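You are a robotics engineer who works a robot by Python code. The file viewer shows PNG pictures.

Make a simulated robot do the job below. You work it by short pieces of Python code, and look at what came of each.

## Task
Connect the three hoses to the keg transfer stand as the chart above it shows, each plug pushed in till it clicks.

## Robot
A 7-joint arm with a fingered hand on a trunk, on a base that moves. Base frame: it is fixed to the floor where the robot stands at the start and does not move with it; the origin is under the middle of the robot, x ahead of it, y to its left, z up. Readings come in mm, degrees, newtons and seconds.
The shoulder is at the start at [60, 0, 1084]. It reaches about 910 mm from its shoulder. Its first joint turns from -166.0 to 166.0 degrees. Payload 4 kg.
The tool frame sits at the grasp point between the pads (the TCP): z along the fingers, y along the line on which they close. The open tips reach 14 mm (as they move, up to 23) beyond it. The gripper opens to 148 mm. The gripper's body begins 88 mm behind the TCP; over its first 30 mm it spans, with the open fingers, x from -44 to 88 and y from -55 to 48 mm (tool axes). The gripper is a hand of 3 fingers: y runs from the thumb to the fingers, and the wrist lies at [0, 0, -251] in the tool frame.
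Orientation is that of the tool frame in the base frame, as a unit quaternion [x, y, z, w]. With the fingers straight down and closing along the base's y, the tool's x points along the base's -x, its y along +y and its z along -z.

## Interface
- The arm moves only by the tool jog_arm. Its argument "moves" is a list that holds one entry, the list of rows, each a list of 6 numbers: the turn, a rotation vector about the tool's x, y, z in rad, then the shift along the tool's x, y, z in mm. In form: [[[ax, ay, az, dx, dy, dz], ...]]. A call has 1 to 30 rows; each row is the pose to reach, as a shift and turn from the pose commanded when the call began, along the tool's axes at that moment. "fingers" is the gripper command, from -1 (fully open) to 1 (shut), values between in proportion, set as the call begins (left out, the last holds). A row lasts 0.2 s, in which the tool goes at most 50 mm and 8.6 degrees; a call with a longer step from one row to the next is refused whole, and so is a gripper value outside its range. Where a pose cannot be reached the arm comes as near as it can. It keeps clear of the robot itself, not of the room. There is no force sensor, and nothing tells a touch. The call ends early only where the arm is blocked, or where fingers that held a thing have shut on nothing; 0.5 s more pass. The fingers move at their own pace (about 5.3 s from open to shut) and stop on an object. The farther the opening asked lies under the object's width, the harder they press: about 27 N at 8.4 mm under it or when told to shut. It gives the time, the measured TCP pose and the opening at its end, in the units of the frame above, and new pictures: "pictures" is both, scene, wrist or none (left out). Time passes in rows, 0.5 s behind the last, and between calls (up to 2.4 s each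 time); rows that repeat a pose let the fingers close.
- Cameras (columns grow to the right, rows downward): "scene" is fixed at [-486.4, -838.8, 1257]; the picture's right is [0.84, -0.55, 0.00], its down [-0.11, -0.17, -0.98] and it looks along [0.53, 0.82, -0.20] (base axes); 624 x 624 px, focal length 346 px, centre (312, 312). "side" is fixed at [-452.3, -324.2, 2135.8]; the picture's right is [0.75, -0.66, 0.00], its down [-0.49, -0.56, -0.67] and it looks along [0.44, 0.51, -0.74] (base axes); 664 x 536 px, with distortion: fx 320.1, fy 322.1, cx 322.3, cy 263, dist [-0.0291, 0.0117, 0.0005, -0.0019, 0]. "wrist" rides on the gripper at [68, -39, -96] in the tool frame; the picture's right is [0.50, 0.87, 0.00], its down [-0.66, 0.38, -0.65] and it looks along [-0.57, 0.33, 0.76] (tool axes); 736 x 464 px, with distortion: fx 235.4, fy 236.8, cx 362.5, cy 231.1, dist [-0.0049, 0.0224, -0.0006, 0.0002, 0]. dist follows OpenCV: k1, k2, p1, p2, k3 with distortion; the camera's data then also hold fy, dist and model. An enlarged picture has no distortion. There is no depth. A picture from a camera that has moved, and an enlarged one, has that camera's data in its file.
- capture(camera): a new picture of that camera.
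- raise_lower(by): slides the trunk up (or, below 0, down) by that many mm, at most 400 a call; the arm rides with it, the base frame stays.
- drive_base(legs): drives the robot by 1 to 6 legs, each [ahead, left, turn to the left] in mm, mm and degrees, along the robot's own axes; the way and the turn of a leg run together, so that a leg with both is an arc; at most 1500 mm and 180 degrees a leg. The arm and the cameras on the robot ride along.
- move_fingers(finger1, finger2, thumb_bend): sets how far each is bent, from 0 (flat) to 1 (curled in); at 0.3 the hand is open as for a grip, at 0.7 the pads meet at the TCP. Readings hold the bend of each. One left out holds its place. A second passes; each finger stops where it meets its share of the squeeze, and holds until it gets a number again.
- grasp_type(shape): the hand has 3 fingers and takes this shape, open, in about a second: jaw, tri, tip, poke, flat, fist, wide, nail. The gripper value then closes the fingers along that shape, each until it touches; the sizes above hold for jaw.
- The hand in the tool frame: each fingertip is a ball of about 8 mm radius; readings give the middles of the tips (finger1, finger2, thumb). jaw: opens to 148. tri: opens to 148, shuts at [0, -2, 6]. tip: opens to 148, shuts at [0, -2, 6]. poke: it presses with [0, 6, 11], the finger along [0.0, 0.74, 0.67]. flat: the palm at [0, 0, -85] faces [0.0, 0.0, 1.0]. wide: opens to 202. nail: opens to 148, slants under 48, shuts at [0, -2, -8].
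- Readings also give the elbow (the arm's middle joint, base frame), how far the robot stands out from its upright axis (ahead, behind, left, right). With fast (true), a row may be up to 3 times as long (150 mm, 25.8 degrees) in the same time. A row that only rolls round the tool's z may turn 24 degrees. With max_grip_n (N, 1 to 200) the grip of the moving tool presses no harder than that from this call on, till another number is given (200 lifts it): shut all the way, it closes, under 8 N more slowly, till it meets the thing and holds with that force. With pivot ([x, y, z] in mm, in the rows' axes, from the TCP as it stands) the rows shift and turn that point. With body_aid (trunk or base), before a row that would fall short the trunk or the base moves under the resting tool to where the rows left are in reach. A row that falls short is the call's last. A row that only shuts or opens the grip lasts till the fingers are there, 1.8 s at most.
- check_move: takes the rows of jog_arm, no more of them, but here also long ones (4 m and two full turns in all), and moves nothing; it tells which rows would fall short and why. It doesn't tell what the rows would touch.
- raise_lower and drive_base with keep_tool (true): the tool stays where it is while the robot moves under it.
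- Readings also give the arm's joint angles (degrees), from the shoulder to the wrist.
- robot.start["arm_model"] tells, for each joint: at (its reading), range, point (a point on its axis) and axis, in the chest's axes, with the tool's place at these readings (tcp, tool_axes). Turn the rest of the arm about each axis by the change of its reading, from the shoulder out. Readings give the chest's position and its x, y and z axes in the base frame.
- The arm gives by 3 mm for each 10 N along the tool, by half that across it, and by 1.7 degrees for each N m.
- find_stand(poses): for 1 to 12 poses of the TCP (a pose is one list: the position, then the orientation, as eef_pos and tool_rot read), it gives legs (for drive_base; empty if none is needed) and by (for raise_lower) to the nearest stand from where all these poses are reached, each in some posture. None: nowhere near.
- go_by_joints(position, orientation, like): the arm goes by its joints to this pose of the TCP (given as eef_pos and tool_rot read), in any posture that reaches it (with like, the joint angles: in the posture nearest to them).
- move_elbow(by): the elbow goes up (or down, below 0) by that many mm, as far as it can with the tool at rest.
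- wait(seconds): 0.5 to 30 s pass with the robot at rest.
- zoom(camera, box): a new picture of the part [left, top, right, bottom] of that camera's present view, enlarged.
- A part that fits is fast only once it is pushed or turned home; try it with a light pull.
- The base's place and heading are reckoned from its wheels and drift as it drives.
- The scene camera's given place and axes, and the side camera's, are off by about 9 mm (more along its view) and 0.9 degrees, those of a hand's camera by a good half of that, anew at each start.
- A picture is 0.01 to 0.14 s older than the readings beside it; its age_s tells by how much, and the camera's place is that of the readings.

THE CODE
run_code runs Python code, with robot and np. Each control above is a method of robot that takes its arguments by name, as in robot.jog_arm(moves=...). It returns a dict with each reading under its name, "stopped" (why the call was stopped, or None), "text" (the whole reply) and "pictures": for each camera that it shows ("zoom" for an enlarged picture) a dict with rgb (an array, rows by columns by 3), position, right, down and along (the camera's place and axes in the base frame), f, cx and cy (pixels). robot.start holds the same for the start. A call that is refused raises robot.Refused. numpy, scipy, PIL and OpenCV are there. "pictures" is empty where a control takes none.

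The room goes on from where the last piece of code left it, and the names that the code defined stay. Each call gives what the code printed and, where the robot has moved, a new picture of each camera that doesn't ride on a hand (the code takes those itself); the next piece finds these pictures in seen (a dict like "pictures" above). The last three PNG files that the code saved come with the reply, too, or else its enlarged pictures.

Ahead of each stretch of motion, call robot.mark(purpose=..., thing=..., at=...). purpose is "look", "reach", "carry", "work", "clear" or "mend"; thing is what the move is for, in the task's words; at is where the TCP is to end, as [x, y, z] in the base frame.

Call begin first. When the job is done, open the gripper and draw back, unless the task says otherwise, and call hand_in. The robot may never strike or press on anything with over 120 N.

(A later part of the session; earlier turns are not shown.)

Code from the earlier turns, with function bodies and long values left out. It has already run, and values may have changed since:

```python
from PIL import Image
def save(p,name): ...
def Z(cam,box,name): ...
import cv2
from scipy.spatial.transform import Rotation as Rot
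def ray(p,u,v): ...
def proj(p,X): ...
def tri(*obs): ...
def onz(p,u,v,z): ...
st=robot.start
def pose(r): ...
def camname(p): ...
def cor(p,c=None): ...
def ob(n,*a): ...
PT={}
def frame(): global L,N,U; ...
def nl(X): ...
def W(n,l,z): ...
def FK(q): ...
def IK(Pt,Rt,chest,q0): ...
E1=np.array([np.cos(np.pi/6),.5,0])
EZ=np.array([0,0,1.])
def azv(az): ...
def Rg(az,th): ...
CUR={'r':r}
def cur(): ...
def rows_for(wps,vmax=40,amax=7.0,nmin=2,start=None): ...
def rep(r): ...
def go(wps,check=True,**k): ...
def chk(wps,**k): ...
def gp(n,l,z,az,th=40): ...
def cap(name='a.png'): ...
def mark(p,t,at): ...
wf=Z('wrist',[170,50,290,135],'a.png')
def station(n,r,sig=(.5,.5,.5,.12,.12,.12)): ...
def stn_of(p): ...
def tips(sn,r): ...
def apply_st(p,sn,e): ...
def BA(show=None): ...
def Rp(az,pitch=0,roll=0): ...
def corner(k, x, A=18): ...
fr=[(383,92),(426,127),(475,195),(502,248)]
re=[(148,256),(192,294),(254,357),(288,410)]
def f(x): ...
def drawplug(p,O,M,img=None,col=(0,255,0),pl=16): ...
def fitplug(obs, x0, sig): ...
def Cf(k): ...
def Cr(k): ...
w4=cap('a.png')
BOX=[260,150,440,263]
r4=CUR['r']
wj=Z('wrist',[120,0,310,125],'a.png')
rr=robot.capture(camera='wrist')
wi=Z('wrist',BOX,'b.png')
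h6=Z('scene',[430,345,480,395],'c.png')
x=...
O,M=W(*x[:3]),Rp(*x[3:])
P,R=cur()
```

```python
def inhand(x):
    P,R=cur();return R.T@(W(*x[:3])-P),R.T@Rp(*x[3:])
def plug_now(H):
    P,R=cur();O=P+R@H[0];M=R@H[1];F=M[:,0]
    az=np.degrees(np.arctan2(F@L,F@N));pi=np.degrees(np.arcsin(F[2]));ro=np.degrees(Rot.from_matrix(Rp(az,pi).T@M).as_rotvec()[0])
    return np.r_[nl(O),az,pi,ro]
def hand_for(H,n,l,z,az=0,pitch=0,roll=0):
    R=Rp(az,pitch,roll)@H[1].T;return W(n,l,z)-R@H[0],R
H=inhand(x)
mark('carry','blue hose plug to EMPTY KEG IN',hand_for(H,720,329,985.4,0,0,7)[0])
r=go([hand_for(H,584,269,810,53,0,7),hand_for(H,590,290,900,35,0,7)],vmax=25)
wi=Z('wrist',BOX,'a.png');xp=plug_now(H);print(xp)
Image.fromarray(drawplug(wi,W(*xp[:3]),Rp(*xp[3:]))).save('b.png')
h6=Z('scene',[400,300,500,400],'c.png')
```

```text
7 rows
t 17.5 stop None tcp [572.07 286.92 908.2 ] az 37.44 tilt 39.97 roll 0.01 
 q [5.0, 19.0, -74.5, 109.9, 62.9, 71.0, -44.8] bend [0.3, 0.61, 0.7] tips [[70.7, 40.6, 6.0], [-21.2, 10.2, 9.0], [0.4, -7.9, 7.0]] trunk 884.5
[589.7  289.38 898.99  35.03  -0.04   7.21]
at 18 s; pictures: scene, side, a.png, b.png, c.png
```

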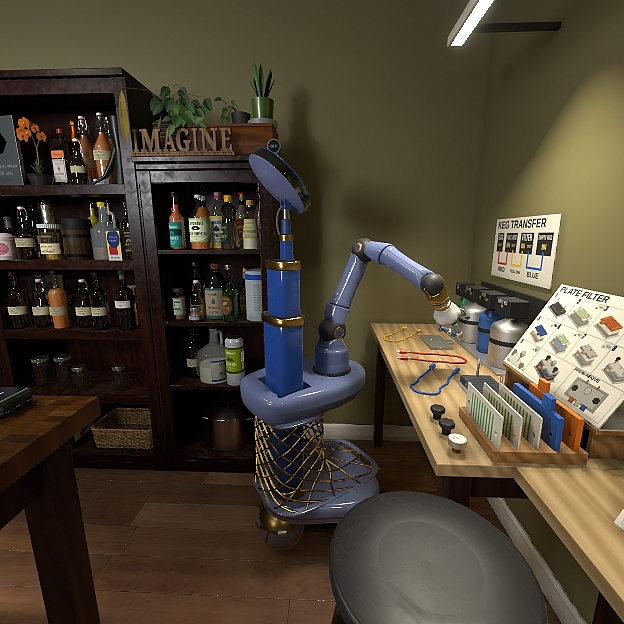

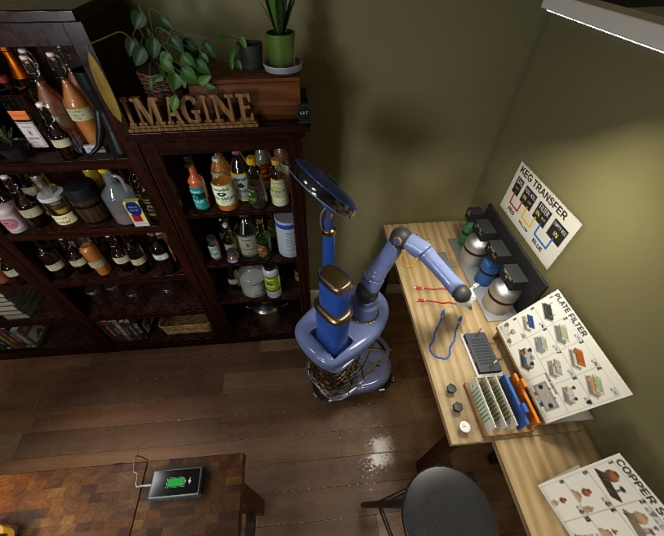

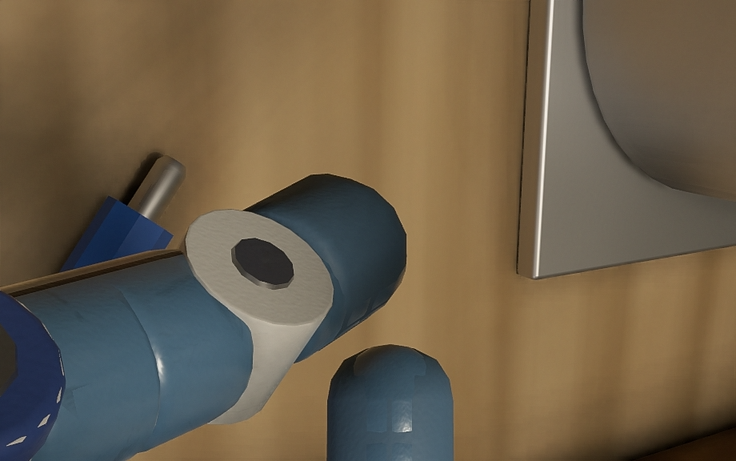

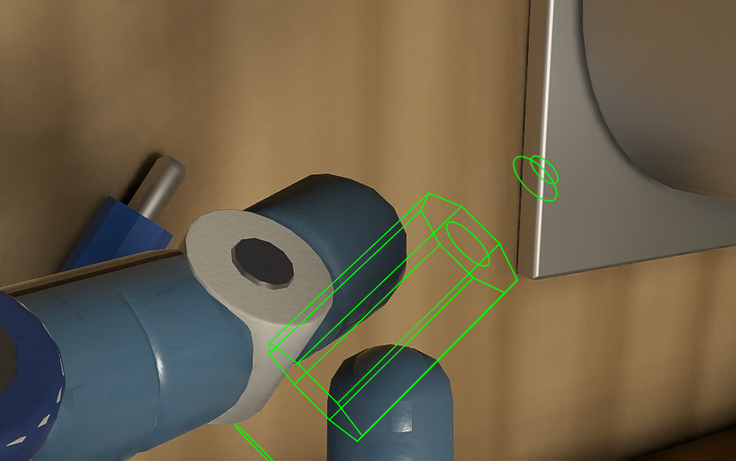

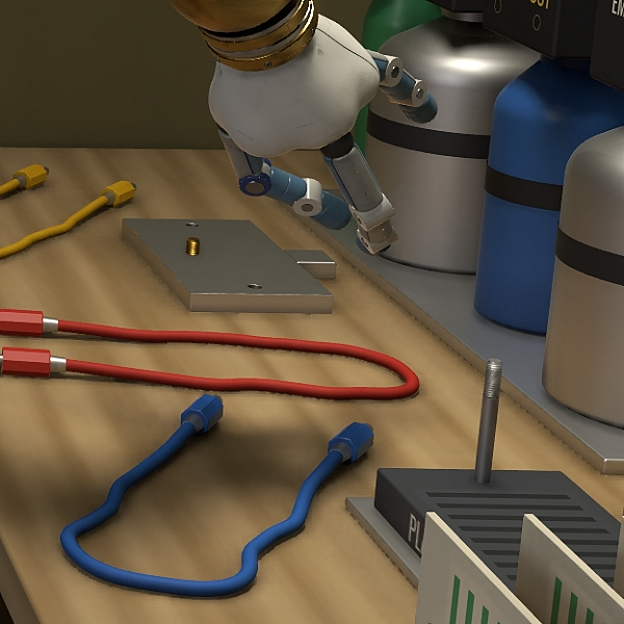

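```python
r5=CUR['r'];w5=cap('a.png');wk=wi
u,v=proj(cor(w5),W(502,302,769));print(u,v)
wl=Z('wrist',[int(u-60),int(v-40),int(u+60),int(v+40)],'b.png')
s5=Z('side',[425,300,485,350],'c.png')
```

```text
185.3094581044707 174.25430094986478
at 18 s; pictures: a.png, b.png, c.png
```

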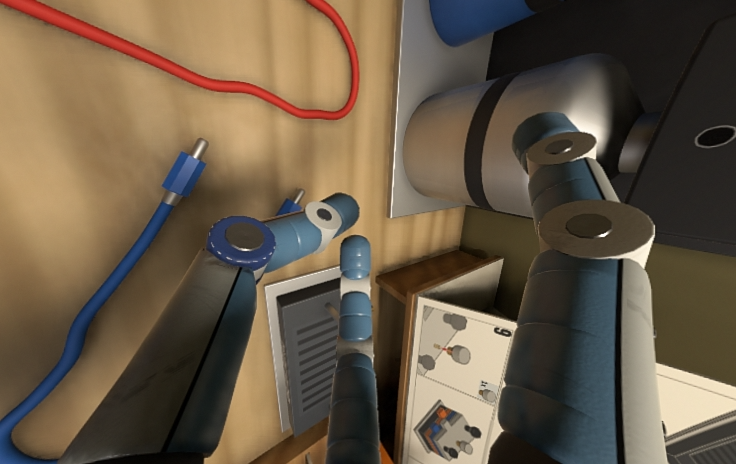

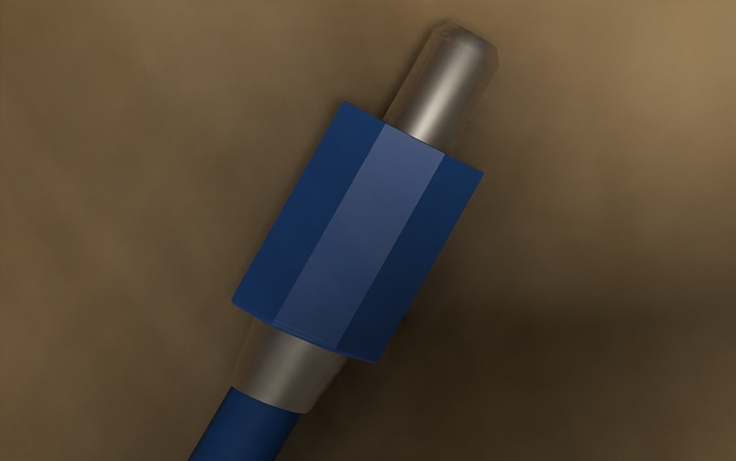

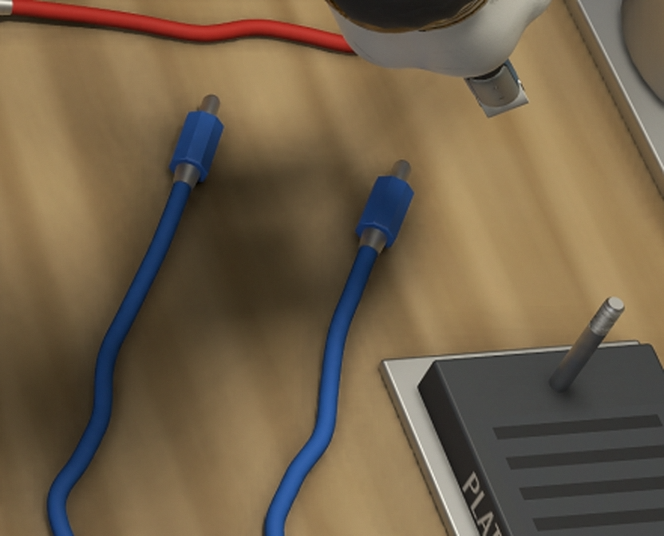

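```python
wm=Z('wrist',[656,110,736,160],'a.png')
station('s4',r4);station('s5',r5)
for nm,a_,b_,c_ in zip(['bf1','bf0','bfm1','bfm2','br0','brm1'],fr+[re[1],re[2]],[(430,40),(482,78),(538,162),(563,231),(208,263),(283,343)],[(344,100),(386,124),(445,154),(484,173),(275,322),(336,348)]):
    ob(nm,(wf,*a_),(wj,*b_),(wl,*c_))
ob('sb2',(wk,536,273),(w4,471,267));ob('fb',(w5,267,286),(w4,274,339),(s5,384,361))
def ring(p,guess=None,rad=None,name=None,thr=None):
    g=cv2.GaussianBlur(cv2.cvtColor(p['rgb'].astype('uint8'),cv2.COLOR_RGB2GRAY).astype(float),(0,0),1)
    yy,xx=np.mgrid[:g.shape[0],:g.shape[1]];m=np.hypot(xx-guess[0],yy-guess[1])<rad
    bg=np.median(g[m]);t=thr or bg+0.35*(np.percentile(g[m],99)-bg)
    b=((g>t)&m).astype('uint8');pts=np.argwhere(b)[:,::-1].astype('float32')
    hull=cv2.convexHull(pts);e=cv2.fitEllipse(pts)
    if name:
        im=p['rgb'].astype('uint8').copy();cv2.ellipse(im,e,(0,255,0),1);Image.fromarray(im).save(name)
    print(e);return e[0]
```

```text
at 18 s; pictures: a.png
```

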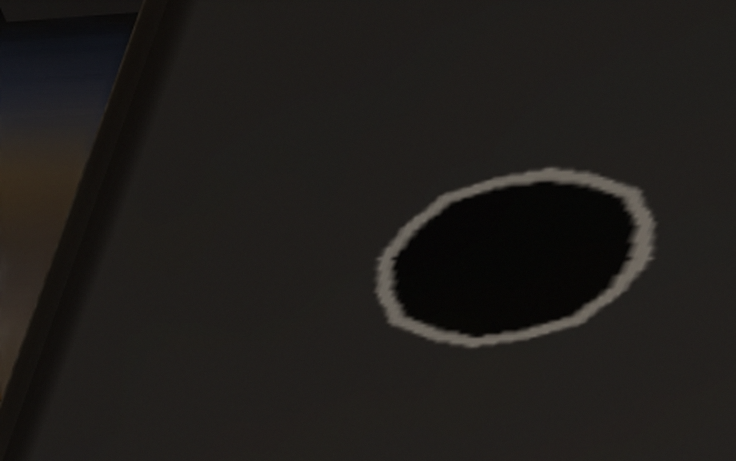

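```python
c=ring(wm,(515,258),170);ob('p5',(wm,c[0]-2,c[1]))
BA(show=['p5','p0','bA','bf1','bf0','bfm1','bfm2','br0','brm1','sb2','fb','h1'])
print(np.linalg.norm(PT['bf1']-PT['bfm2']))
T=np.array([15,0,0]);FE=np.array([-40,0,0])
x=fitplug([(wk,T,(174,166)),(wk,Cf(2),(107,195)),(wk,Cf(-1),(174,236)),(s5,T,(402,164)),(s5,FE,(369,250)),(h6,FE,(334,457))],[582,266,769,53,0,0],[5,5,1,10,.5,10])
Image.fromarray(drawplug(wk,W(*x[:3]),Rp(*x[3:]))).save('a.png');Image.fromarray(drawplug(s5,W(*x[:3]),Rp(*x[3:]))).save('b.png')
```

```text
((514.1719970703125, 257.3014831542969), (156.46817016601562, 271.1144714355469), 74.57417297363281)
cost 39.77507877448328 279 132 N az -36.37922223190524
scene [-6.48 -2.46 -0.69 -1.12  0.61  0.14] [3.78 1.64 2.06 0.06 0.14 0.06]
side [-4.86 -0.87  7.47 -0.19  0.06  0.27] [4.33 3.62 2.95 0.11 0.14 0.11]
wrist [ 3.9  -1.64  7.2  -0.38 -0.15 -0.45] [0.53 0.54 0.63 0.12 0.12 0.13]
s0 [-5.73 -2.34 -0.24  0.03  0.01 -0.24]
s1 [ 0.07 -0.3   0.2  -0.05 -0.03  0.02]
s3 [-0.34 -0.18  0.13 -0.03  0.02  0.04]
s4 [ 0.29  0.36 -0.1   0.01 -0.01  0.05]
s5 [ 0.    0.1  -0.11 -0.03  0.02 -0.04]
bA [517.47 329.2  768.75] [0.67 0.55 0.96]
bf0 [506.1  317.77 778.03] [0.6  0.59 1.69]
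bf1 [502.05 320.59 772.66] [0.59 0.62 1.71]
bfm1 [511.75 313.98 777.69] [0.61 0.57 1.75]
bfm2 [515.82 311.31 772.87] [0.62 0.55 1.85]
br0 [490.14 293.46 778.35] [0.52 0.58 2.12]
brm1 [495.81 289.75 779.  ] [0.52 0.55 2.27]
fb [547.41 187.99 765.52] [0.58 0.6  0.77]
h1 [606.38 699.81 774.18] [1.56 0.98 0.85]
p0 [744.93 778.17 986.06] [1.91 1.23 0.64]
p5 [744.93 328.93 986.06] [0.99 0.75 0.63]
sb2 [713.29 240.93 769.22] [0.79 0.75 0.88]
16.59859481864047
fit [584.09 273.05 769.68  51.86   0.14  22.85] sd [0.27 0.22 0.54 0.61 0.46 5.48] res [-0.65 -0.58  2.41  1.11 -4.24 -1.64  3.04  1.02 -0.33  0.82  1.9  -2.  ]
at 18 s; pictures: a.png, b.png
```

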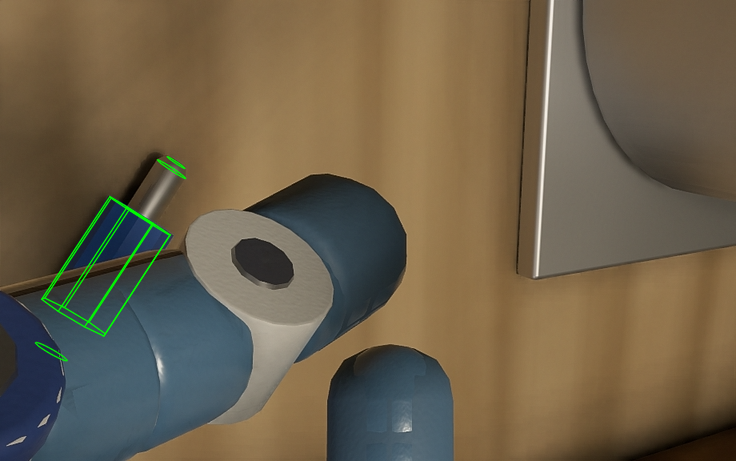

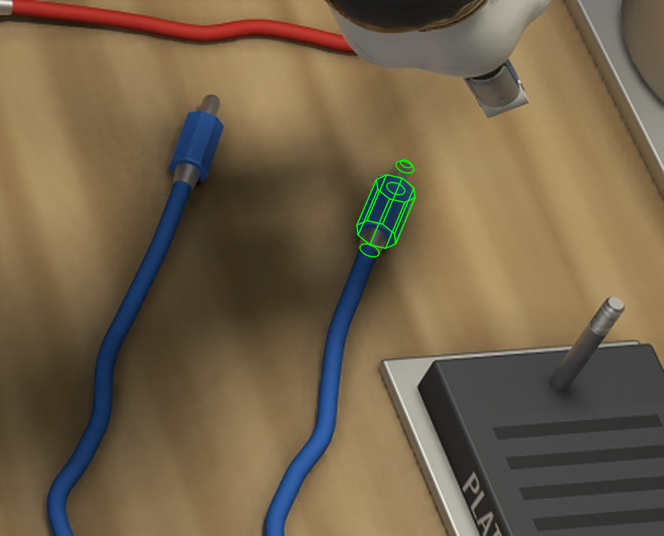

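```python
h7=Z('scene',[426,352,464,390],'a.png')
im=Image.fromarray(h7['rgb'].astype('uint8')).crop((380,220,600,400)).resize((880,720),Image.BICUBIC);im.save('b.png')
wn=Z('wrist',[265,180,325,218],'c.png')
```

```text
at 18 s; pictures: a.png, b.png, c.png
```

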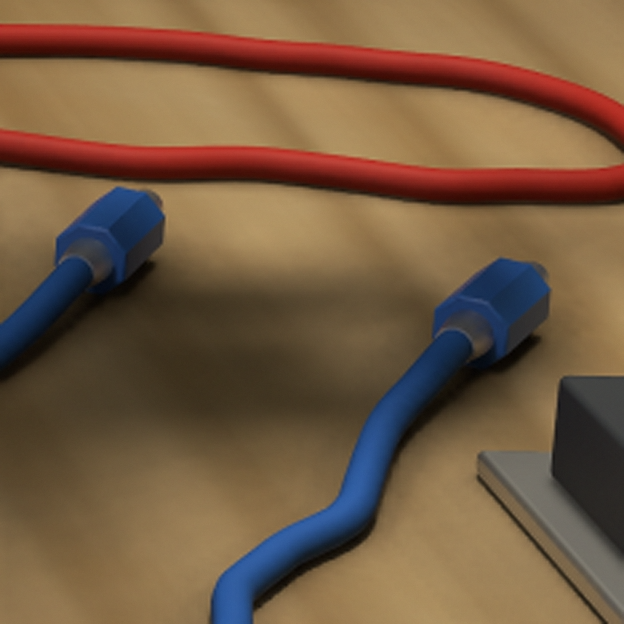

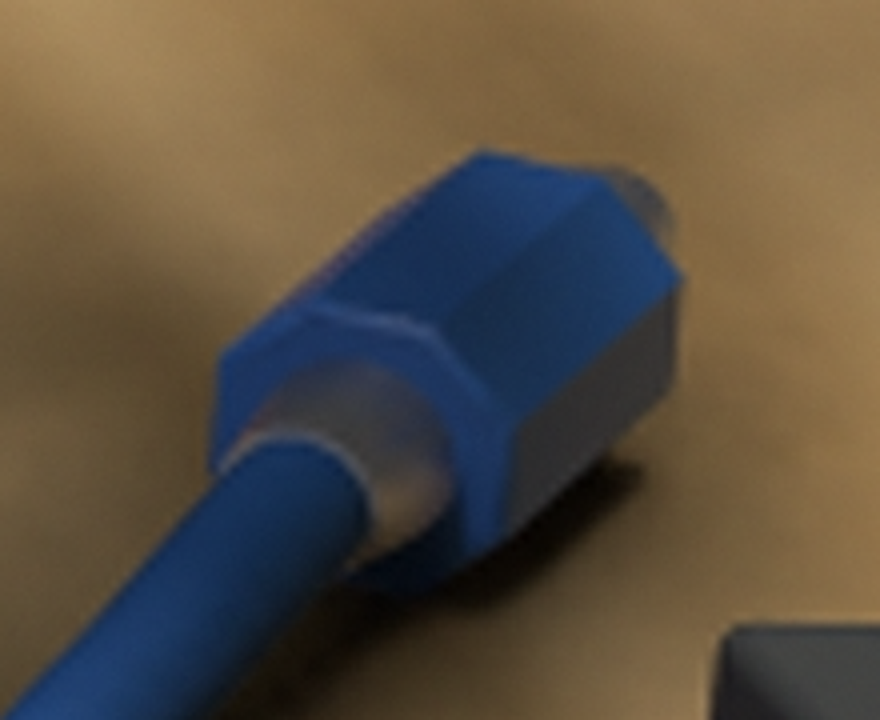

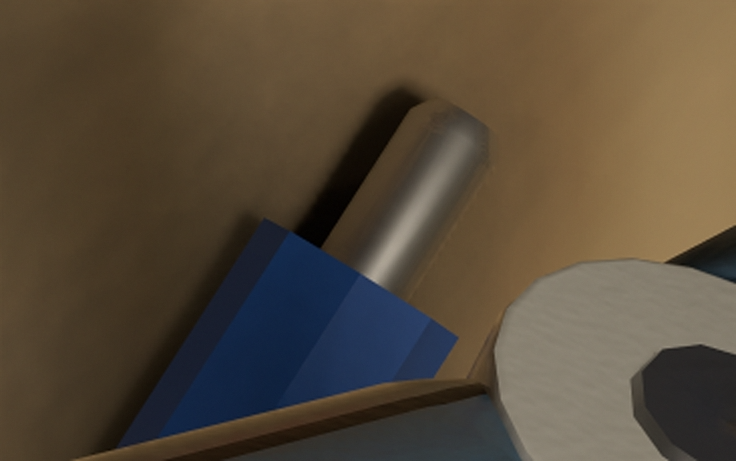

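```python
x=fitplug([(wn,Cf(2),(264,217)),(wn,Cf(1),(290,232)),(wn,Cf(0),(360,272)),(wn,Cf(-1),(429,317)),(wn,Cf(-2),(459,337)),(wn,T,(456,120)),(s5,T,(402,164)),(s5,FE,(369,250)),(h6,FE,(334,457))],[582,266,769.3,53,0,0],[5,5,.3,10,.5,2])
def grasp_pose(x,back=18,ztip=772.0,r=23.7,th=40,dz=0):
    Rt=Rg(x[3],th);C=W(x[0],x[1],0)-back*azv(x[3])
    C[2]=ztip+(r/2-9.6)*np.sin(np.radians(th))+dz
    return C-Rt@(-9.6*E1+6*EZ),Rt
mark('mend','blue hose plug',grasp_pose(x)[0])
rep(robot.move_fingers(finger2=0.615,thumb_bend=0.615))
r=go([grasp_pose(x,dz=35),grasp_pose(x)],vmax=25)
def showtips(x=None):
    P,R=cur()
    for t in CUR['r']['fingertips']:
        X=P+R@np.array(t);print(nl(X),'' if x is None else Rp(*x[3:]).T@(X-W(*x[:3])))
showtips(x)
wi=Z('wrist',BOX,'a.png');Image.fromarray(drawplug(wi,W(*x[:3]),Rp(*x[3:]))).save('a.png');h6=Z('scene',[430,345,480,395],'c.png')
```

```text
fit [584.39 273.21 769.47  53.08   0.08   0.61] sd [0.1  0.08 0.26 0.33 0.37 0.68] res [-1.27 -0.47 -0.98 -1.42 -0.19  0.79  1.3  -0.54 -1.62 -2.18  1.32  3.23  2.68  0.63  1.9   1.53  3.79 -1.47]
t 18.4 stop None tcp [571.33 288.5  907.7 ] az 37.7 tilt 40.14 roll 0.1 
 q [5.1, 19.1, -74.4, 110.0, 63.0, 71.1, -45.0] bend [0.3, 0.61, 0.61] tips [[70.7, 40.6, 6.0], [-20.4, 12.7, 6.0], [0.0, -23.8, 6.3]] trunk 884.5
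6 rows
t 20.1 stop None tcp [575.86 261.78 785.4 ] az 52.63 tilt 40.16 roll -0.01 
 q [28.9, 39.5, -57.5, 106.7, 74.0, 81.6, -73.4] bend [0.3, 0.61, 0.61] tips [[70.7, 40.6, 6.0], [-22.1, 12.0, 5.9], [0.3, -25.0, 6.3]] trunk 884.2
[615.88 314.48 833.4 ] [52.    0.29 63.85]
[589.12 243.81 772.41] [-20.66 -21.41   3.2 ]
[555.32 270.8  772.7 ] [-19.38  21.82   3.02]
at 20 s; pictures: scene, side, a.png, c.png
```

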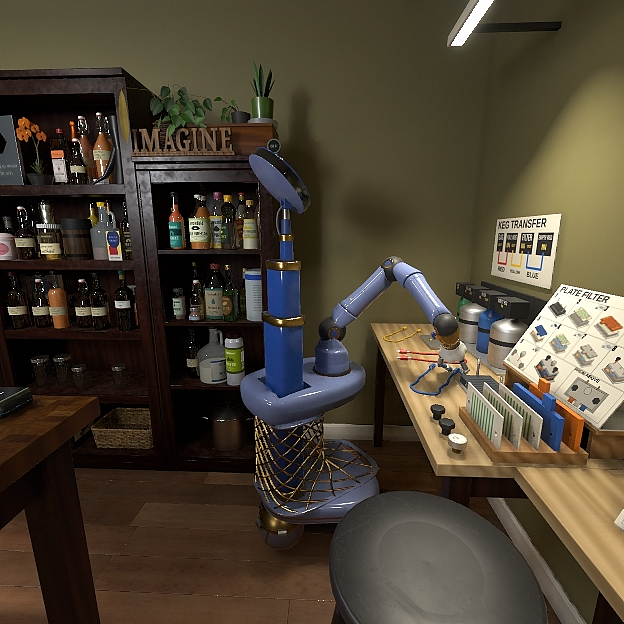

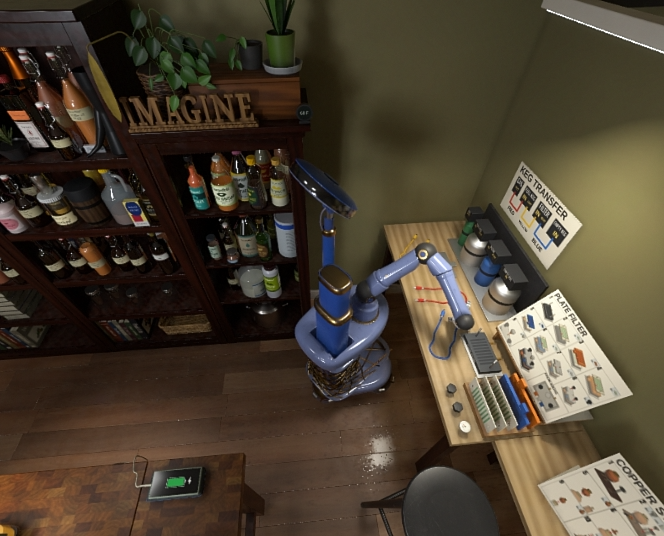

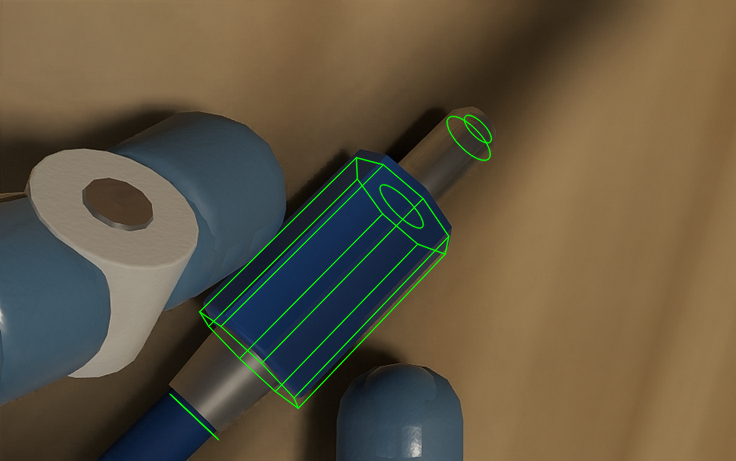

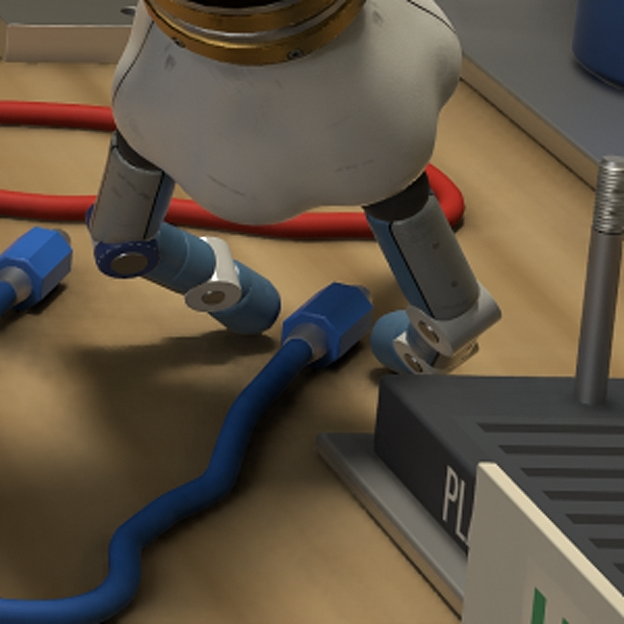

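```python
def shift(d,n=1,**k):
    P,R=cur();v=R.T@np.array(d,float)
    return rep(robot.jog_arm(moves=[[[0,0,0]+[float(c) for c in v*(i+1)/n] for i in range(n)]],**k))
shift([0,0,-2.4]);showtips(x)
rep(robot.move_fingers(finger2=0.7,thumb_bend=0.66));showtips(x)
wi1=Z('wrist',BOX,'a.png')
rep(robot.wait(seconds=1.0));showtips(x)
wi=Z('wrist',BOX,'b.png');h6=Z('scene',[430,345,480,395],'c.png')
```

```text
t 20.7 stop None tcp [576.1  260.96 781.6 ] az 52.63 tilt 40.16 roll -0.01 
 q [29.2, 39.7, -57.3, 106.7, 74.1, 81.5, -73.6] bend [0.3, 0.61, 0.61] tips [[70.7, 40.6, 6.0], [-22.1, 12.0, 5.9], [0.4, -24.3, 5.9]] trunk 884.2
[616.11 313.66 829.6 ] [51.48 -0.43 60.06]
[589.35 242.99 768.61] [-21.18 -22.13  -0.6 ]
[556.04 269.7  769.48] [-19.83  20.55  -0.18]
t 21.8 stop None tcp [576.04 261.04 781.8 ] az 52.82 tilt 39.95 roll 0.16 
 q [29.1, 39.6, -57.3, 106.8, 74.1, 81.5, -73.6] bend [0.3, 0.64, 0.67] tips [[70.7, 40.6, 6.0], [-12.0, 8.8, 10.0], [0.4, -16.0, 7.0]] trunk 884.2
[616.   314.01 829.55] [51.69 -0.13 60.01]
[588.   254.21 770.32] [-13.01 -14.29   1.02]
[564.05 268.45 771.48] [-16.02  13.42   1.89]
t 22.8 stop None tcp [576.06 261.18 781.7 ] az 52.82 tilt 39.95 roll 0.16 
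 q [29.1, 39.7, -57.3, 106.8, 74.1, 81.5, -73.6] bend [0.3, 0.64, 0.67] tips [[70.7, 40.6, 6.0], [-12.0, 8.8, 10.0], [0.4, -16.0, 7.0]] trunk 884.2
[616.03 314.15 829.45] [51.82 -0.07 59.9 ]
[588.02 254.35 770.22] [-12.89 -14.23   0.92]
[564.07 268.59 771.38] [-15.9   13.49   1.79]
at 23 s; pictures: scene, side, a.png, b.png, c.png
```

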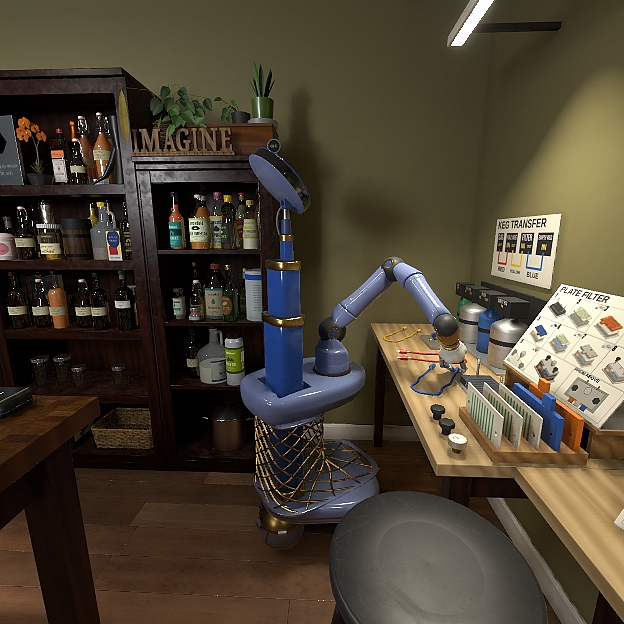

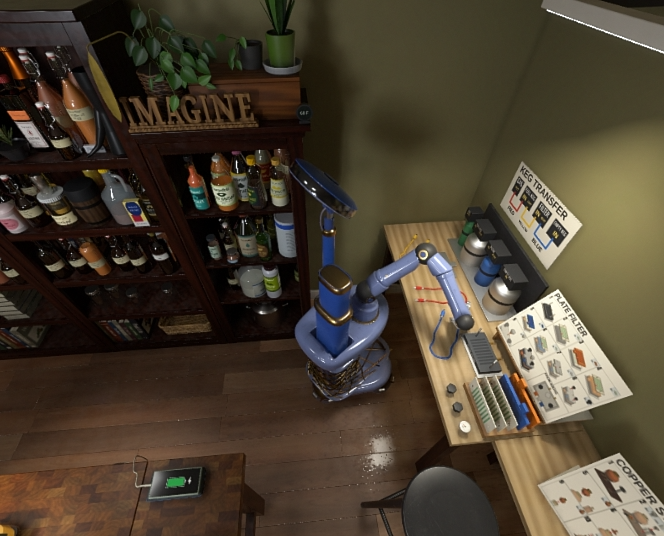

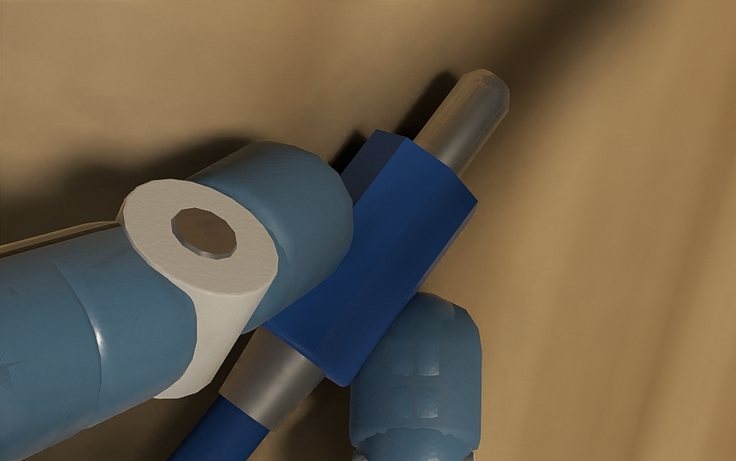

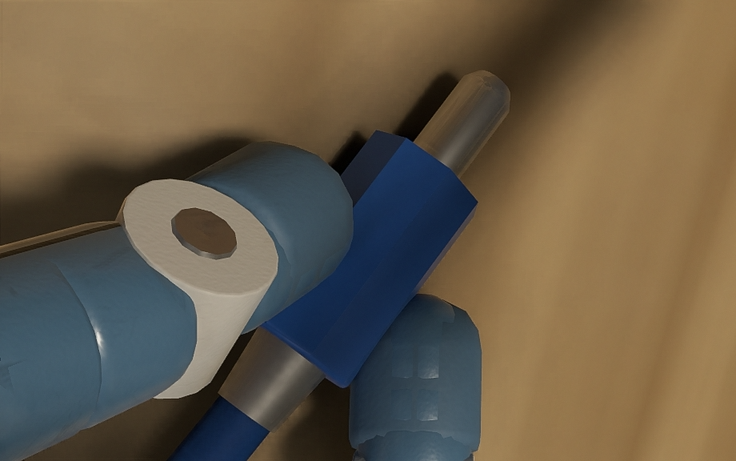

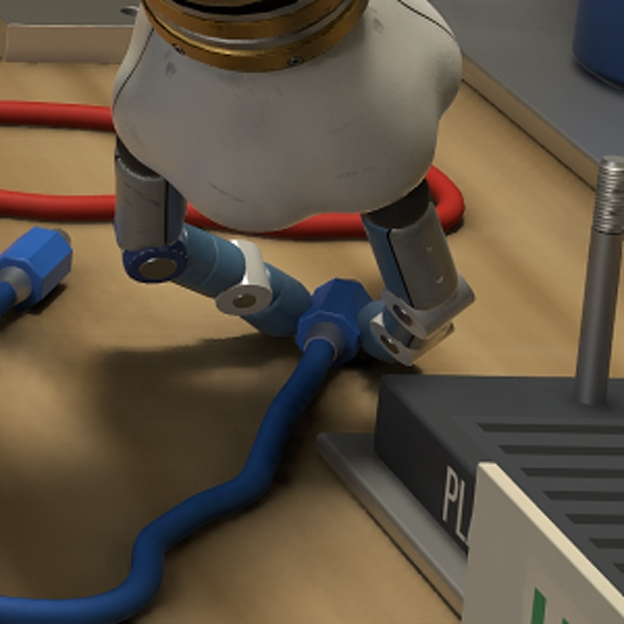

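```python
x=fitplug([(wi,Cf(2),(375,130)),(wi,Cf(1),(406,137)),(wi,Cf(0),(450,169)),(wi,Cf(-1),(478,202)),(wi,Cr(-1),(345,387)),(wi,T,(488,88))],[582,275,770,62,0,0],[5,5,2,10,10,20])
showtips(x);H=inhand(x)
mark('carry','blue hose plug to EMPTY KEG IN',hand_for(H,720,329,986,0,0,x[5])[0])
r=go([hand_for(H,x[0],x[1],810,x[3],x[4],x[5]),hand_for(H,590,285,870,x[3]-14,x[4],x[5])],vmax=20)
wi=Z('wrist',BOX,'a.png');xp=plug_now(H);print(xp)
Image.fromarray(drawplug(wi,W(*xp[:3]),Rp(*xp[3:]))).save('b.png')
h6=Z('scene',[400,300,500,400],'c.png')
```

```text
fit [585.24 277.4  771.83  61.61  -0.79   4.66] sd [0.43 0.11 0.59 0.67 0.88 1.33] res [-0.94 -0.24 -0.44  0.76  0.51 -0.1   0.41  0.14  0.11 -0.71  0.24  0.15]
[616.03 314.15 829.45] [46.16 -4.84 58.85]
[588.02 254.35 770.22] [-18.93 -13.51  -0.77]
[564.07 268.59 771.38] [-17.81  14.34  -1.87]
6 rows
t 24.5 stop None tcp [577.67 269.94 880.  ] az 38.86 tilt 39.73 roll 0.02 
 q [13.4, 25.1, -69.9, 108.9, 67.5, 74.3, -51.3] bend [0.3, 0.64, 0.67] tips [[70.7, 40.6, 6.0], [-12.0, 8.8, 10.0], [0.4, -16.0, 7.0]] trunk 884.5
[590.43 283.49 870.07  47.77  -0.99   4.83]
at 24 s; pictures: scene, side, a.png, b.png, c.png
```

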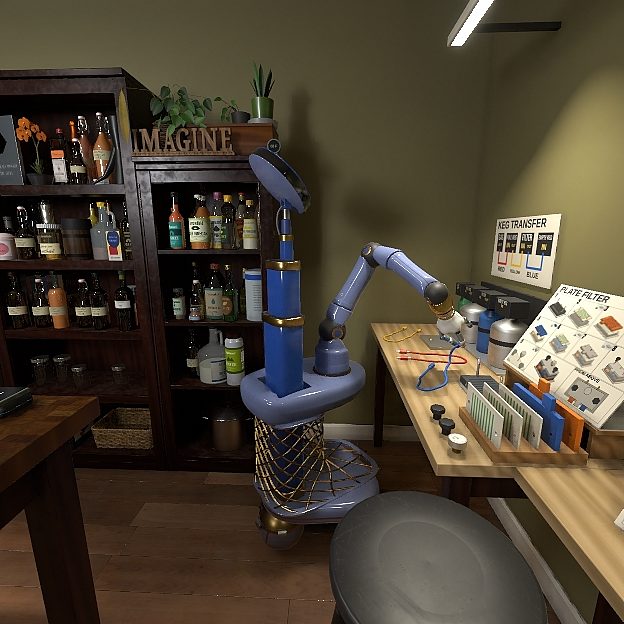

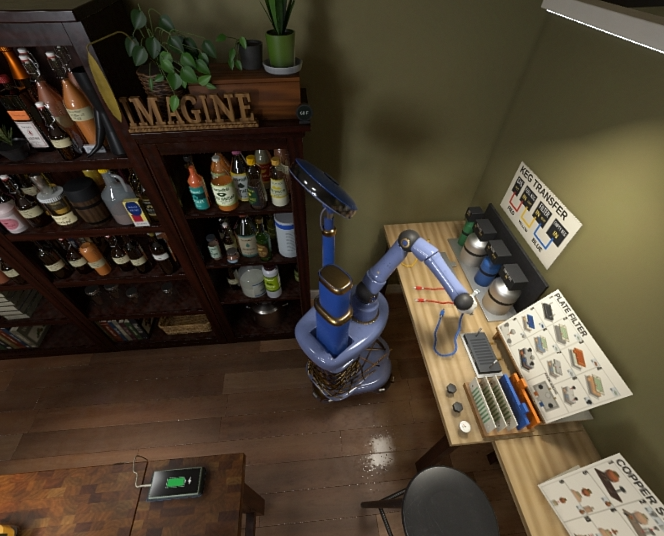

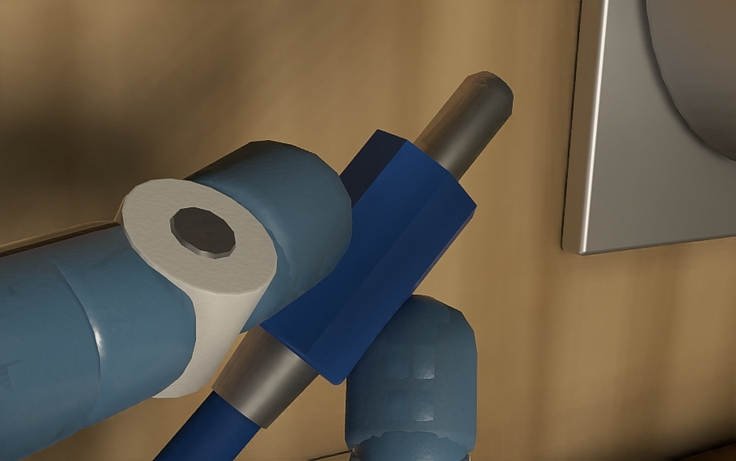

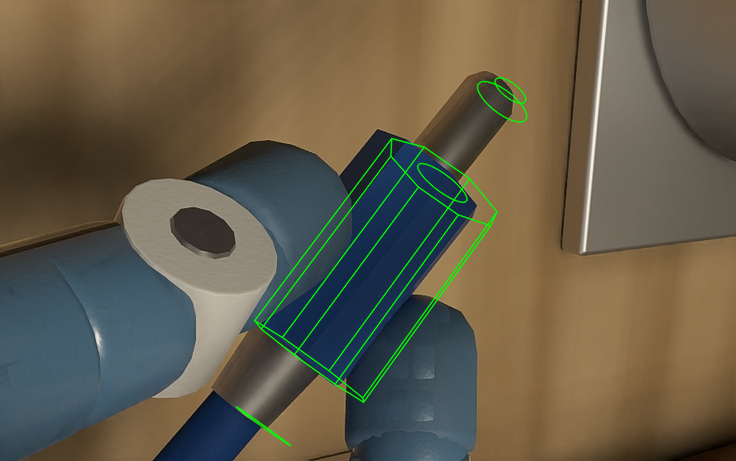

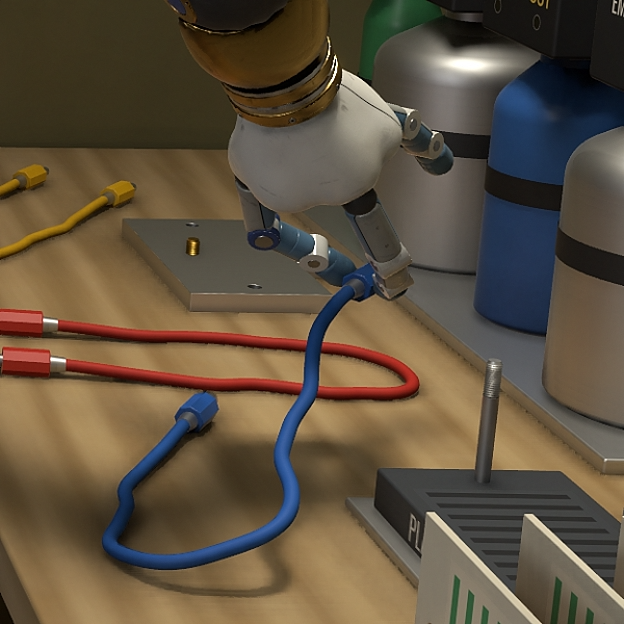

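```python
CAMP=np.array([67.98,-39.25,-96.]);CA=np.array([-0.6538*np.cos(np.pi/6),0.6538*.5,0.7566]);CR=np.array([.5,np.cos(np.pi/6),0]);CD=np.cross(CA,CR)
def rebase(p):
    P,R=cur();q=dict(p);q['position']=P+R@CAMP;q['right']=R@CR;q['down']=R@CD;q['along']=R@CA;q['dpos']=p['position']-q['position'];return q
def ZW(box,name): return rebase(Z('wrist',box,name))
wi=rebase(wi);print(wi['dpos'])
x=fitplug([(wi,Cf(2),(378,129)),(wi,Cf(1),(408,140)),(wi,Cf(0),(450,173)),(wi,Cf(-1),(477,206)),(wi,Cr(-1),(337,385)),(wi,T,(491,90)),(wi,FE,(239,408))],xp,[5,5,3,10,10,20])
showtips(x);H=inhand(x)
r=go([hand_for(H,620,315,965,15,0,x[5]),hand_for(H,665,329,988,0,0,x[5]),hand_for(H,712,329,986,0,0,x[5])],vmax=25,amax=6)
xp=plug_now(H);print(xp)
BOX2=[280,115,480,241]
wi=ZW(BOX2,'a.png')
def ZS(X,half,name,cam='scene'):
    u,v=proj(cor(st['pictures'][cam]),X);return Z(cam,[int(u-half),int(v-half),int(u+half),int(v+half)],name)
h6=ZS(W(715,329,986),26,'b.png');s6=ZS(W(715,329,986),25,'c.png','side')
```

```text
[-0.52  0.69 -0.49]
fit [590.86 283.78 867.08  47.45   2.18   6.91] sd [0.27 0.14 0.43 0.53 0.77 1.29] res [-1.18 -0.18 -0.54  0.48  0.54  0.67 -0.15 -0.08  0.92 -2.01  1.29 -0.09 -0.8   1.22]
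[629.36 311.84 927.49] [48.98 -2.27 59.3 ]
[587.61 260.45 868.48] [-19.32 -13.03   3.74]
[567.76 280.   869.72] [-18.29  14.76   1.58]
12 rows
t 27.3 stop None tcp [ 691.32  331.31 1000.  ] az -8.18 tilt 37.66 roll 0.3 
 q [-15.8, 40.9, -95.1, 87.0, 61.5, 63.8, 24.5] bend [0.3, 0.64, 0.67] tips [[70.7, 40.6, 6.0], [-12.0, 8.8, 10.0], [0.4, -16.0, 7.0]] trunk 883.6
[709.95 331.02 986.39   0.19   0.09   6.95]
at 27 s; pictures: scene, side, a.png, b.png, c.png
```

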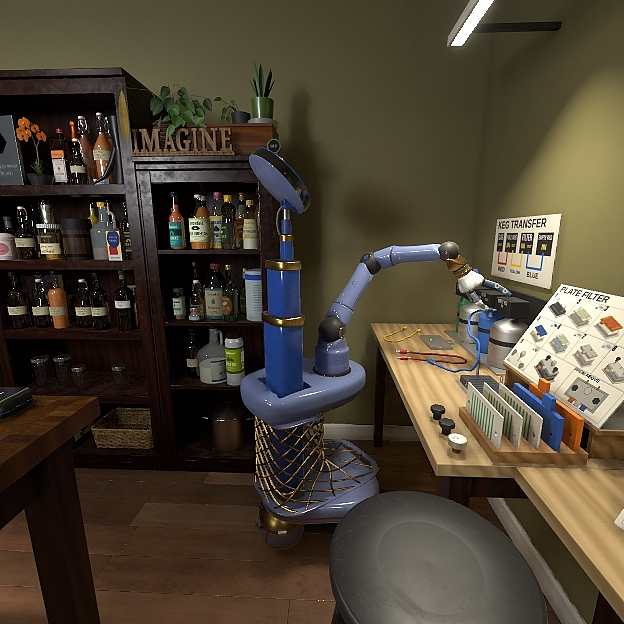

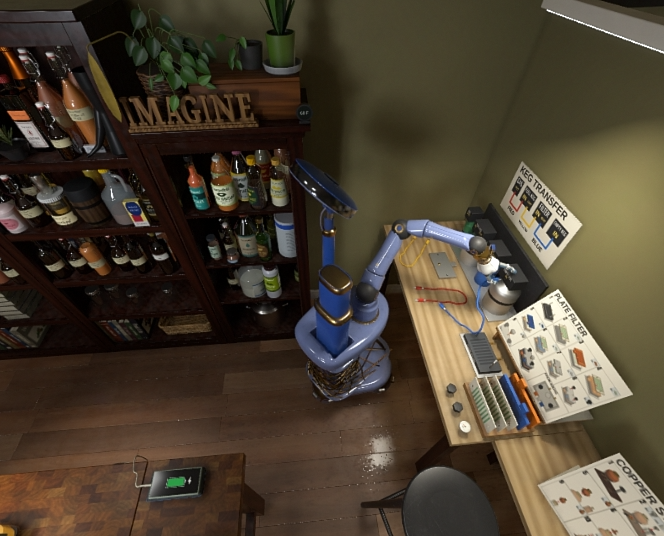

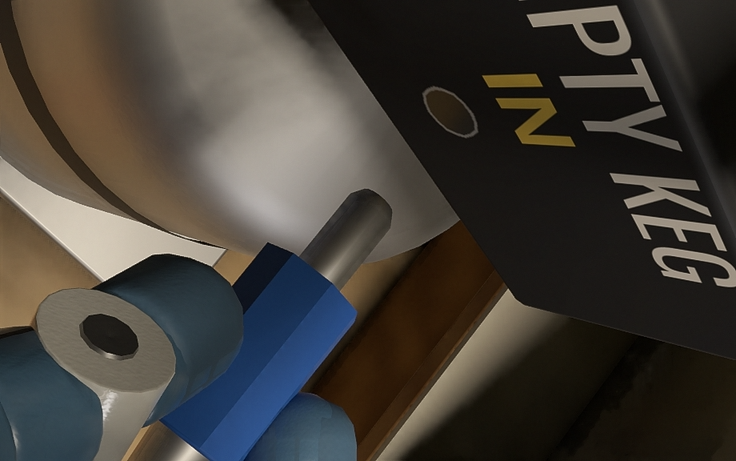

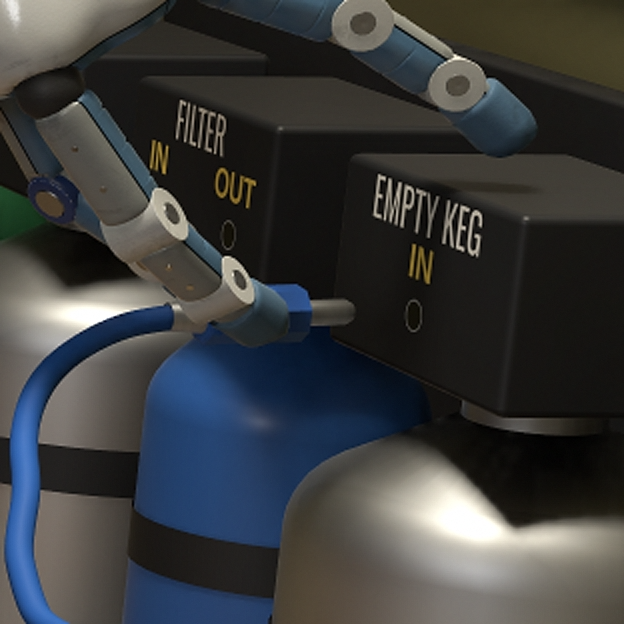

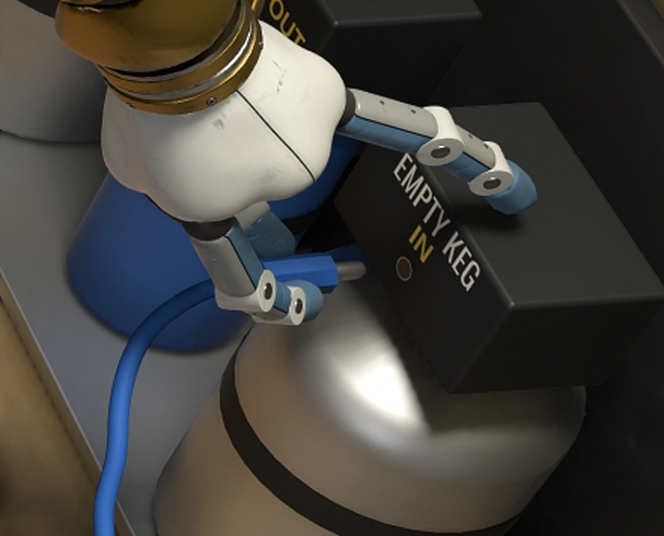

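```python
def anchor(p,uv,X):
    o,d=ray(cor(p),*uv);e=(X-o)-d*((X-o)@d);q=dict(p);q['position']=p['position']+e;print('anchor',camname(p),nl(e));return q
port=PT['p5']
A=anchor(wi,(450,111.5),port);B=anchor(h6,ring(h6,(413,315),22),port);C=anchor(s6,ring(s6,(404,268),14),port)
x=fitplug([(A,Cf(2),(268,242)),(A,Cf(1),(295,254)),(A,Cf(0),(333,285)),(A,Cf(-1),(357,314)),(A,Cr(0),(197,451)),(A,T,(371,206)),(B,T,(351,311.5)),(B,FE,(172,317)),(C,T,(361,269))],xp,[5,5,5,10,10,20])
print(x[:3]-nl(port))
def crop(img,c,h,s=3):
    im=Image.fromarray(img);return im.crop((int(c[0]-h),int(c[1]-h*.7),int(c[0]+h),int(c[1]+h*.7))).resize((int(2*h*s),int(1.4*h*s)),Image.BICUBIC)
def sub(p,X,h,s):
    u,v=proj(cor(p),X);u0,v0=int(u-h),int(v-h*.7)
    M=np.array([[s,0,-u0*s],[0,s,-v0*s]],float)
    q=dict(p);q['rgb']=cv2.warpAffine(p['rgb'].astype('uint8'),M,(int(2*h*s),int(1.4*h*s)),flags=cv2.INTER_CUBIC);q['f']=p['f']*s;q['cx']=(p['cx']-u0)*s;q['cy']=(p['cy']-v0)*s
    if 'fy' in p:q['fy']=p['fy']*s
    return q
def over(x,*ps):
    O,M=W(*x[:3]),Rp(*x[3:])
    for p,nm in zip(ps,'abc'):
        h=55*p['f']/np.linalg.norm(O-p['position']);q=sub(p,O,h,400/h);im=drawplug(q,O,M)
        hit=O+M[:,0]*((port-O)@N)/(M[:,0]@N)
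        if np.linalg.norm(hit-port)<30:
            pts=np.array([proj(cor(q),hit+4*(np.cos(a)*L+np.sin(a)*U)) for a in np.linspace(0,6.29,30)]);cv2.polylines(im,[(pts*16).astype('int32')],True,(255,0,0),1,cv2.LINE_AA,4)
        Image.fromarray(im).save(nm+'.png')
over(x,A,B,C)
```

```text
anchor wrist [-0.66 -1.25  0.36]
((413.3638610839844, 315.2483215332031), (15.992934226989746, 31.388010025024414), 179.73153686523438)
anchor scene [-0.11  0.1   0.22]
((403.5063781738281, 268.2189025878906), (13.656523704528809, 22.210153579711914), 170.66123962402344)
anchor side [ 0.08 -0.1  -0.01]
fit [709.85 329.21 986.28   1.43   2.9    6.52] sd [0.11 0.2  0.25 0.47 0.49 1.56] res [ 0.24  0.79 -0.82  0.72 -0.63 -0.15 -0.11 -1.22  4.11 -3.19  2.52  0.73 -4.54 -0.42 -5.07  2.03 -2.21 -0.24]
[-35.08   0.29   0.22]
at 27 s; pictures: a.png, b.png, c.png
```

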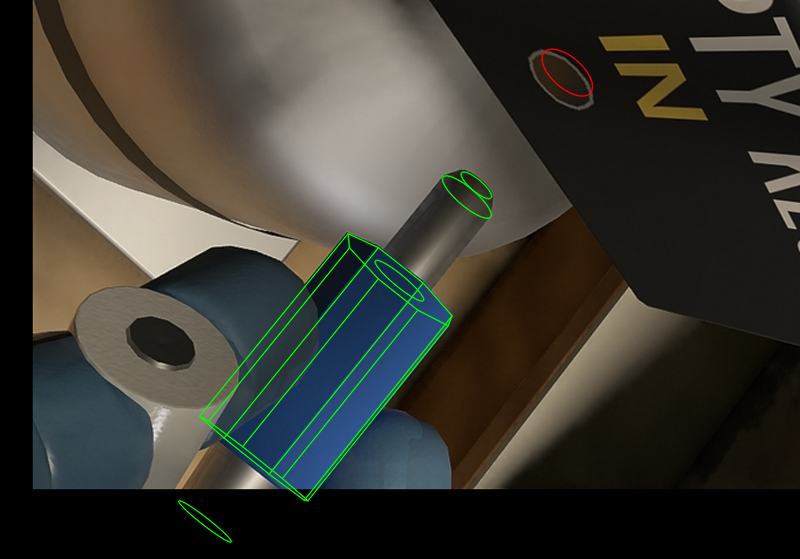

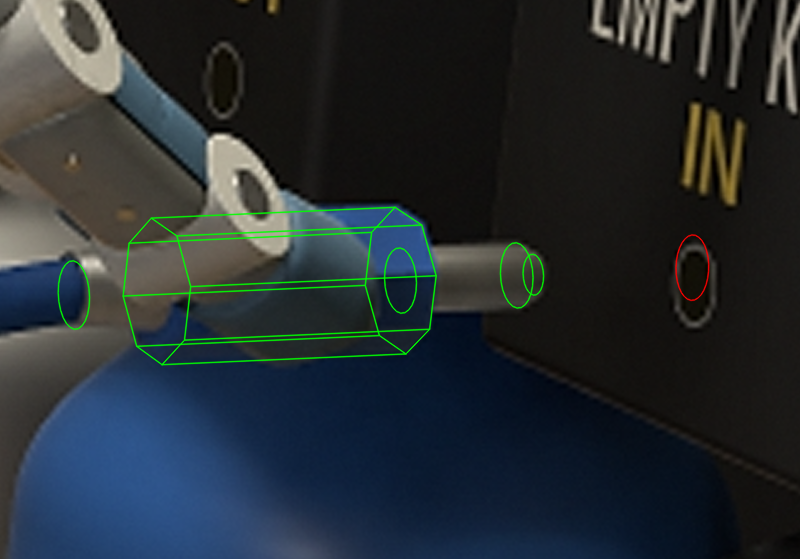

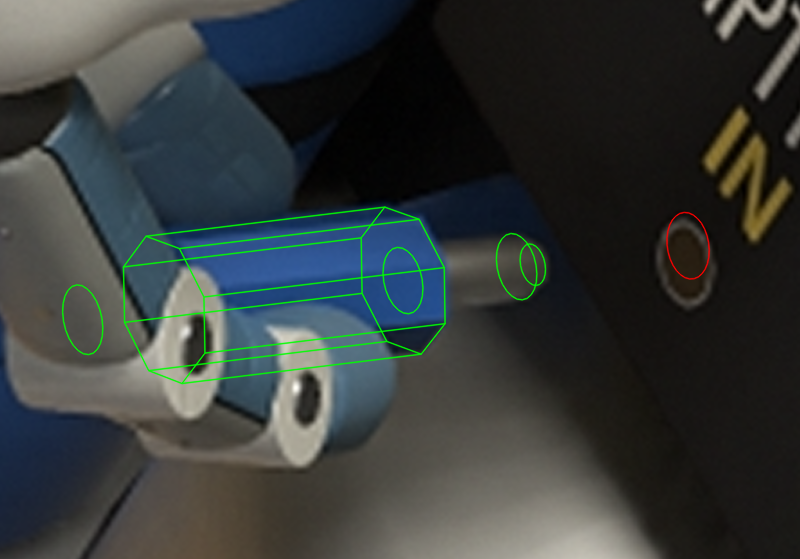

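```python
H=inhand(x);pn=nl(port)
mark('work','push blue plug into EMPTY KEG IN',hand_for(H,*pn,0,0,x[5])[0])
r=go([hand_for(H,pn[0]-18,pn[1],pn[2],0,0,x[5])],vmax=8,amax=2)
def look3():
    global wi,h6,s6,xp
    xp=plug_now(H);print('pred',xp[:3]-nl(port),xp[3:])
    wi=ZW(BOX2,'a.png');h6=ZS(port-30*N,26,'b.png');s6=ZS(port-30*N,25,'c.png','side')
look3()
```

```text
3 rows
t 28.4 stop None tcp [709.54 331.2  999.6 ] az -9.43 tilt 34.85 roll 0.87 
 q [-10.0, 43.6, -92.0, 79.2, 60.2, 68.1, 30.0] bend [0.3, 0.64, 0.67] tips [[70.7, 40.6, 6.0], [-12.0, 8.8, 10.0], [0.4, -16.0, 7.0]] trunk 883.6
pred [-17.63  -0.38  -1.08] [-0.22  0.05  6.44]
at 28 s; pictures: scene, side, a.png, b.png, c.png
```

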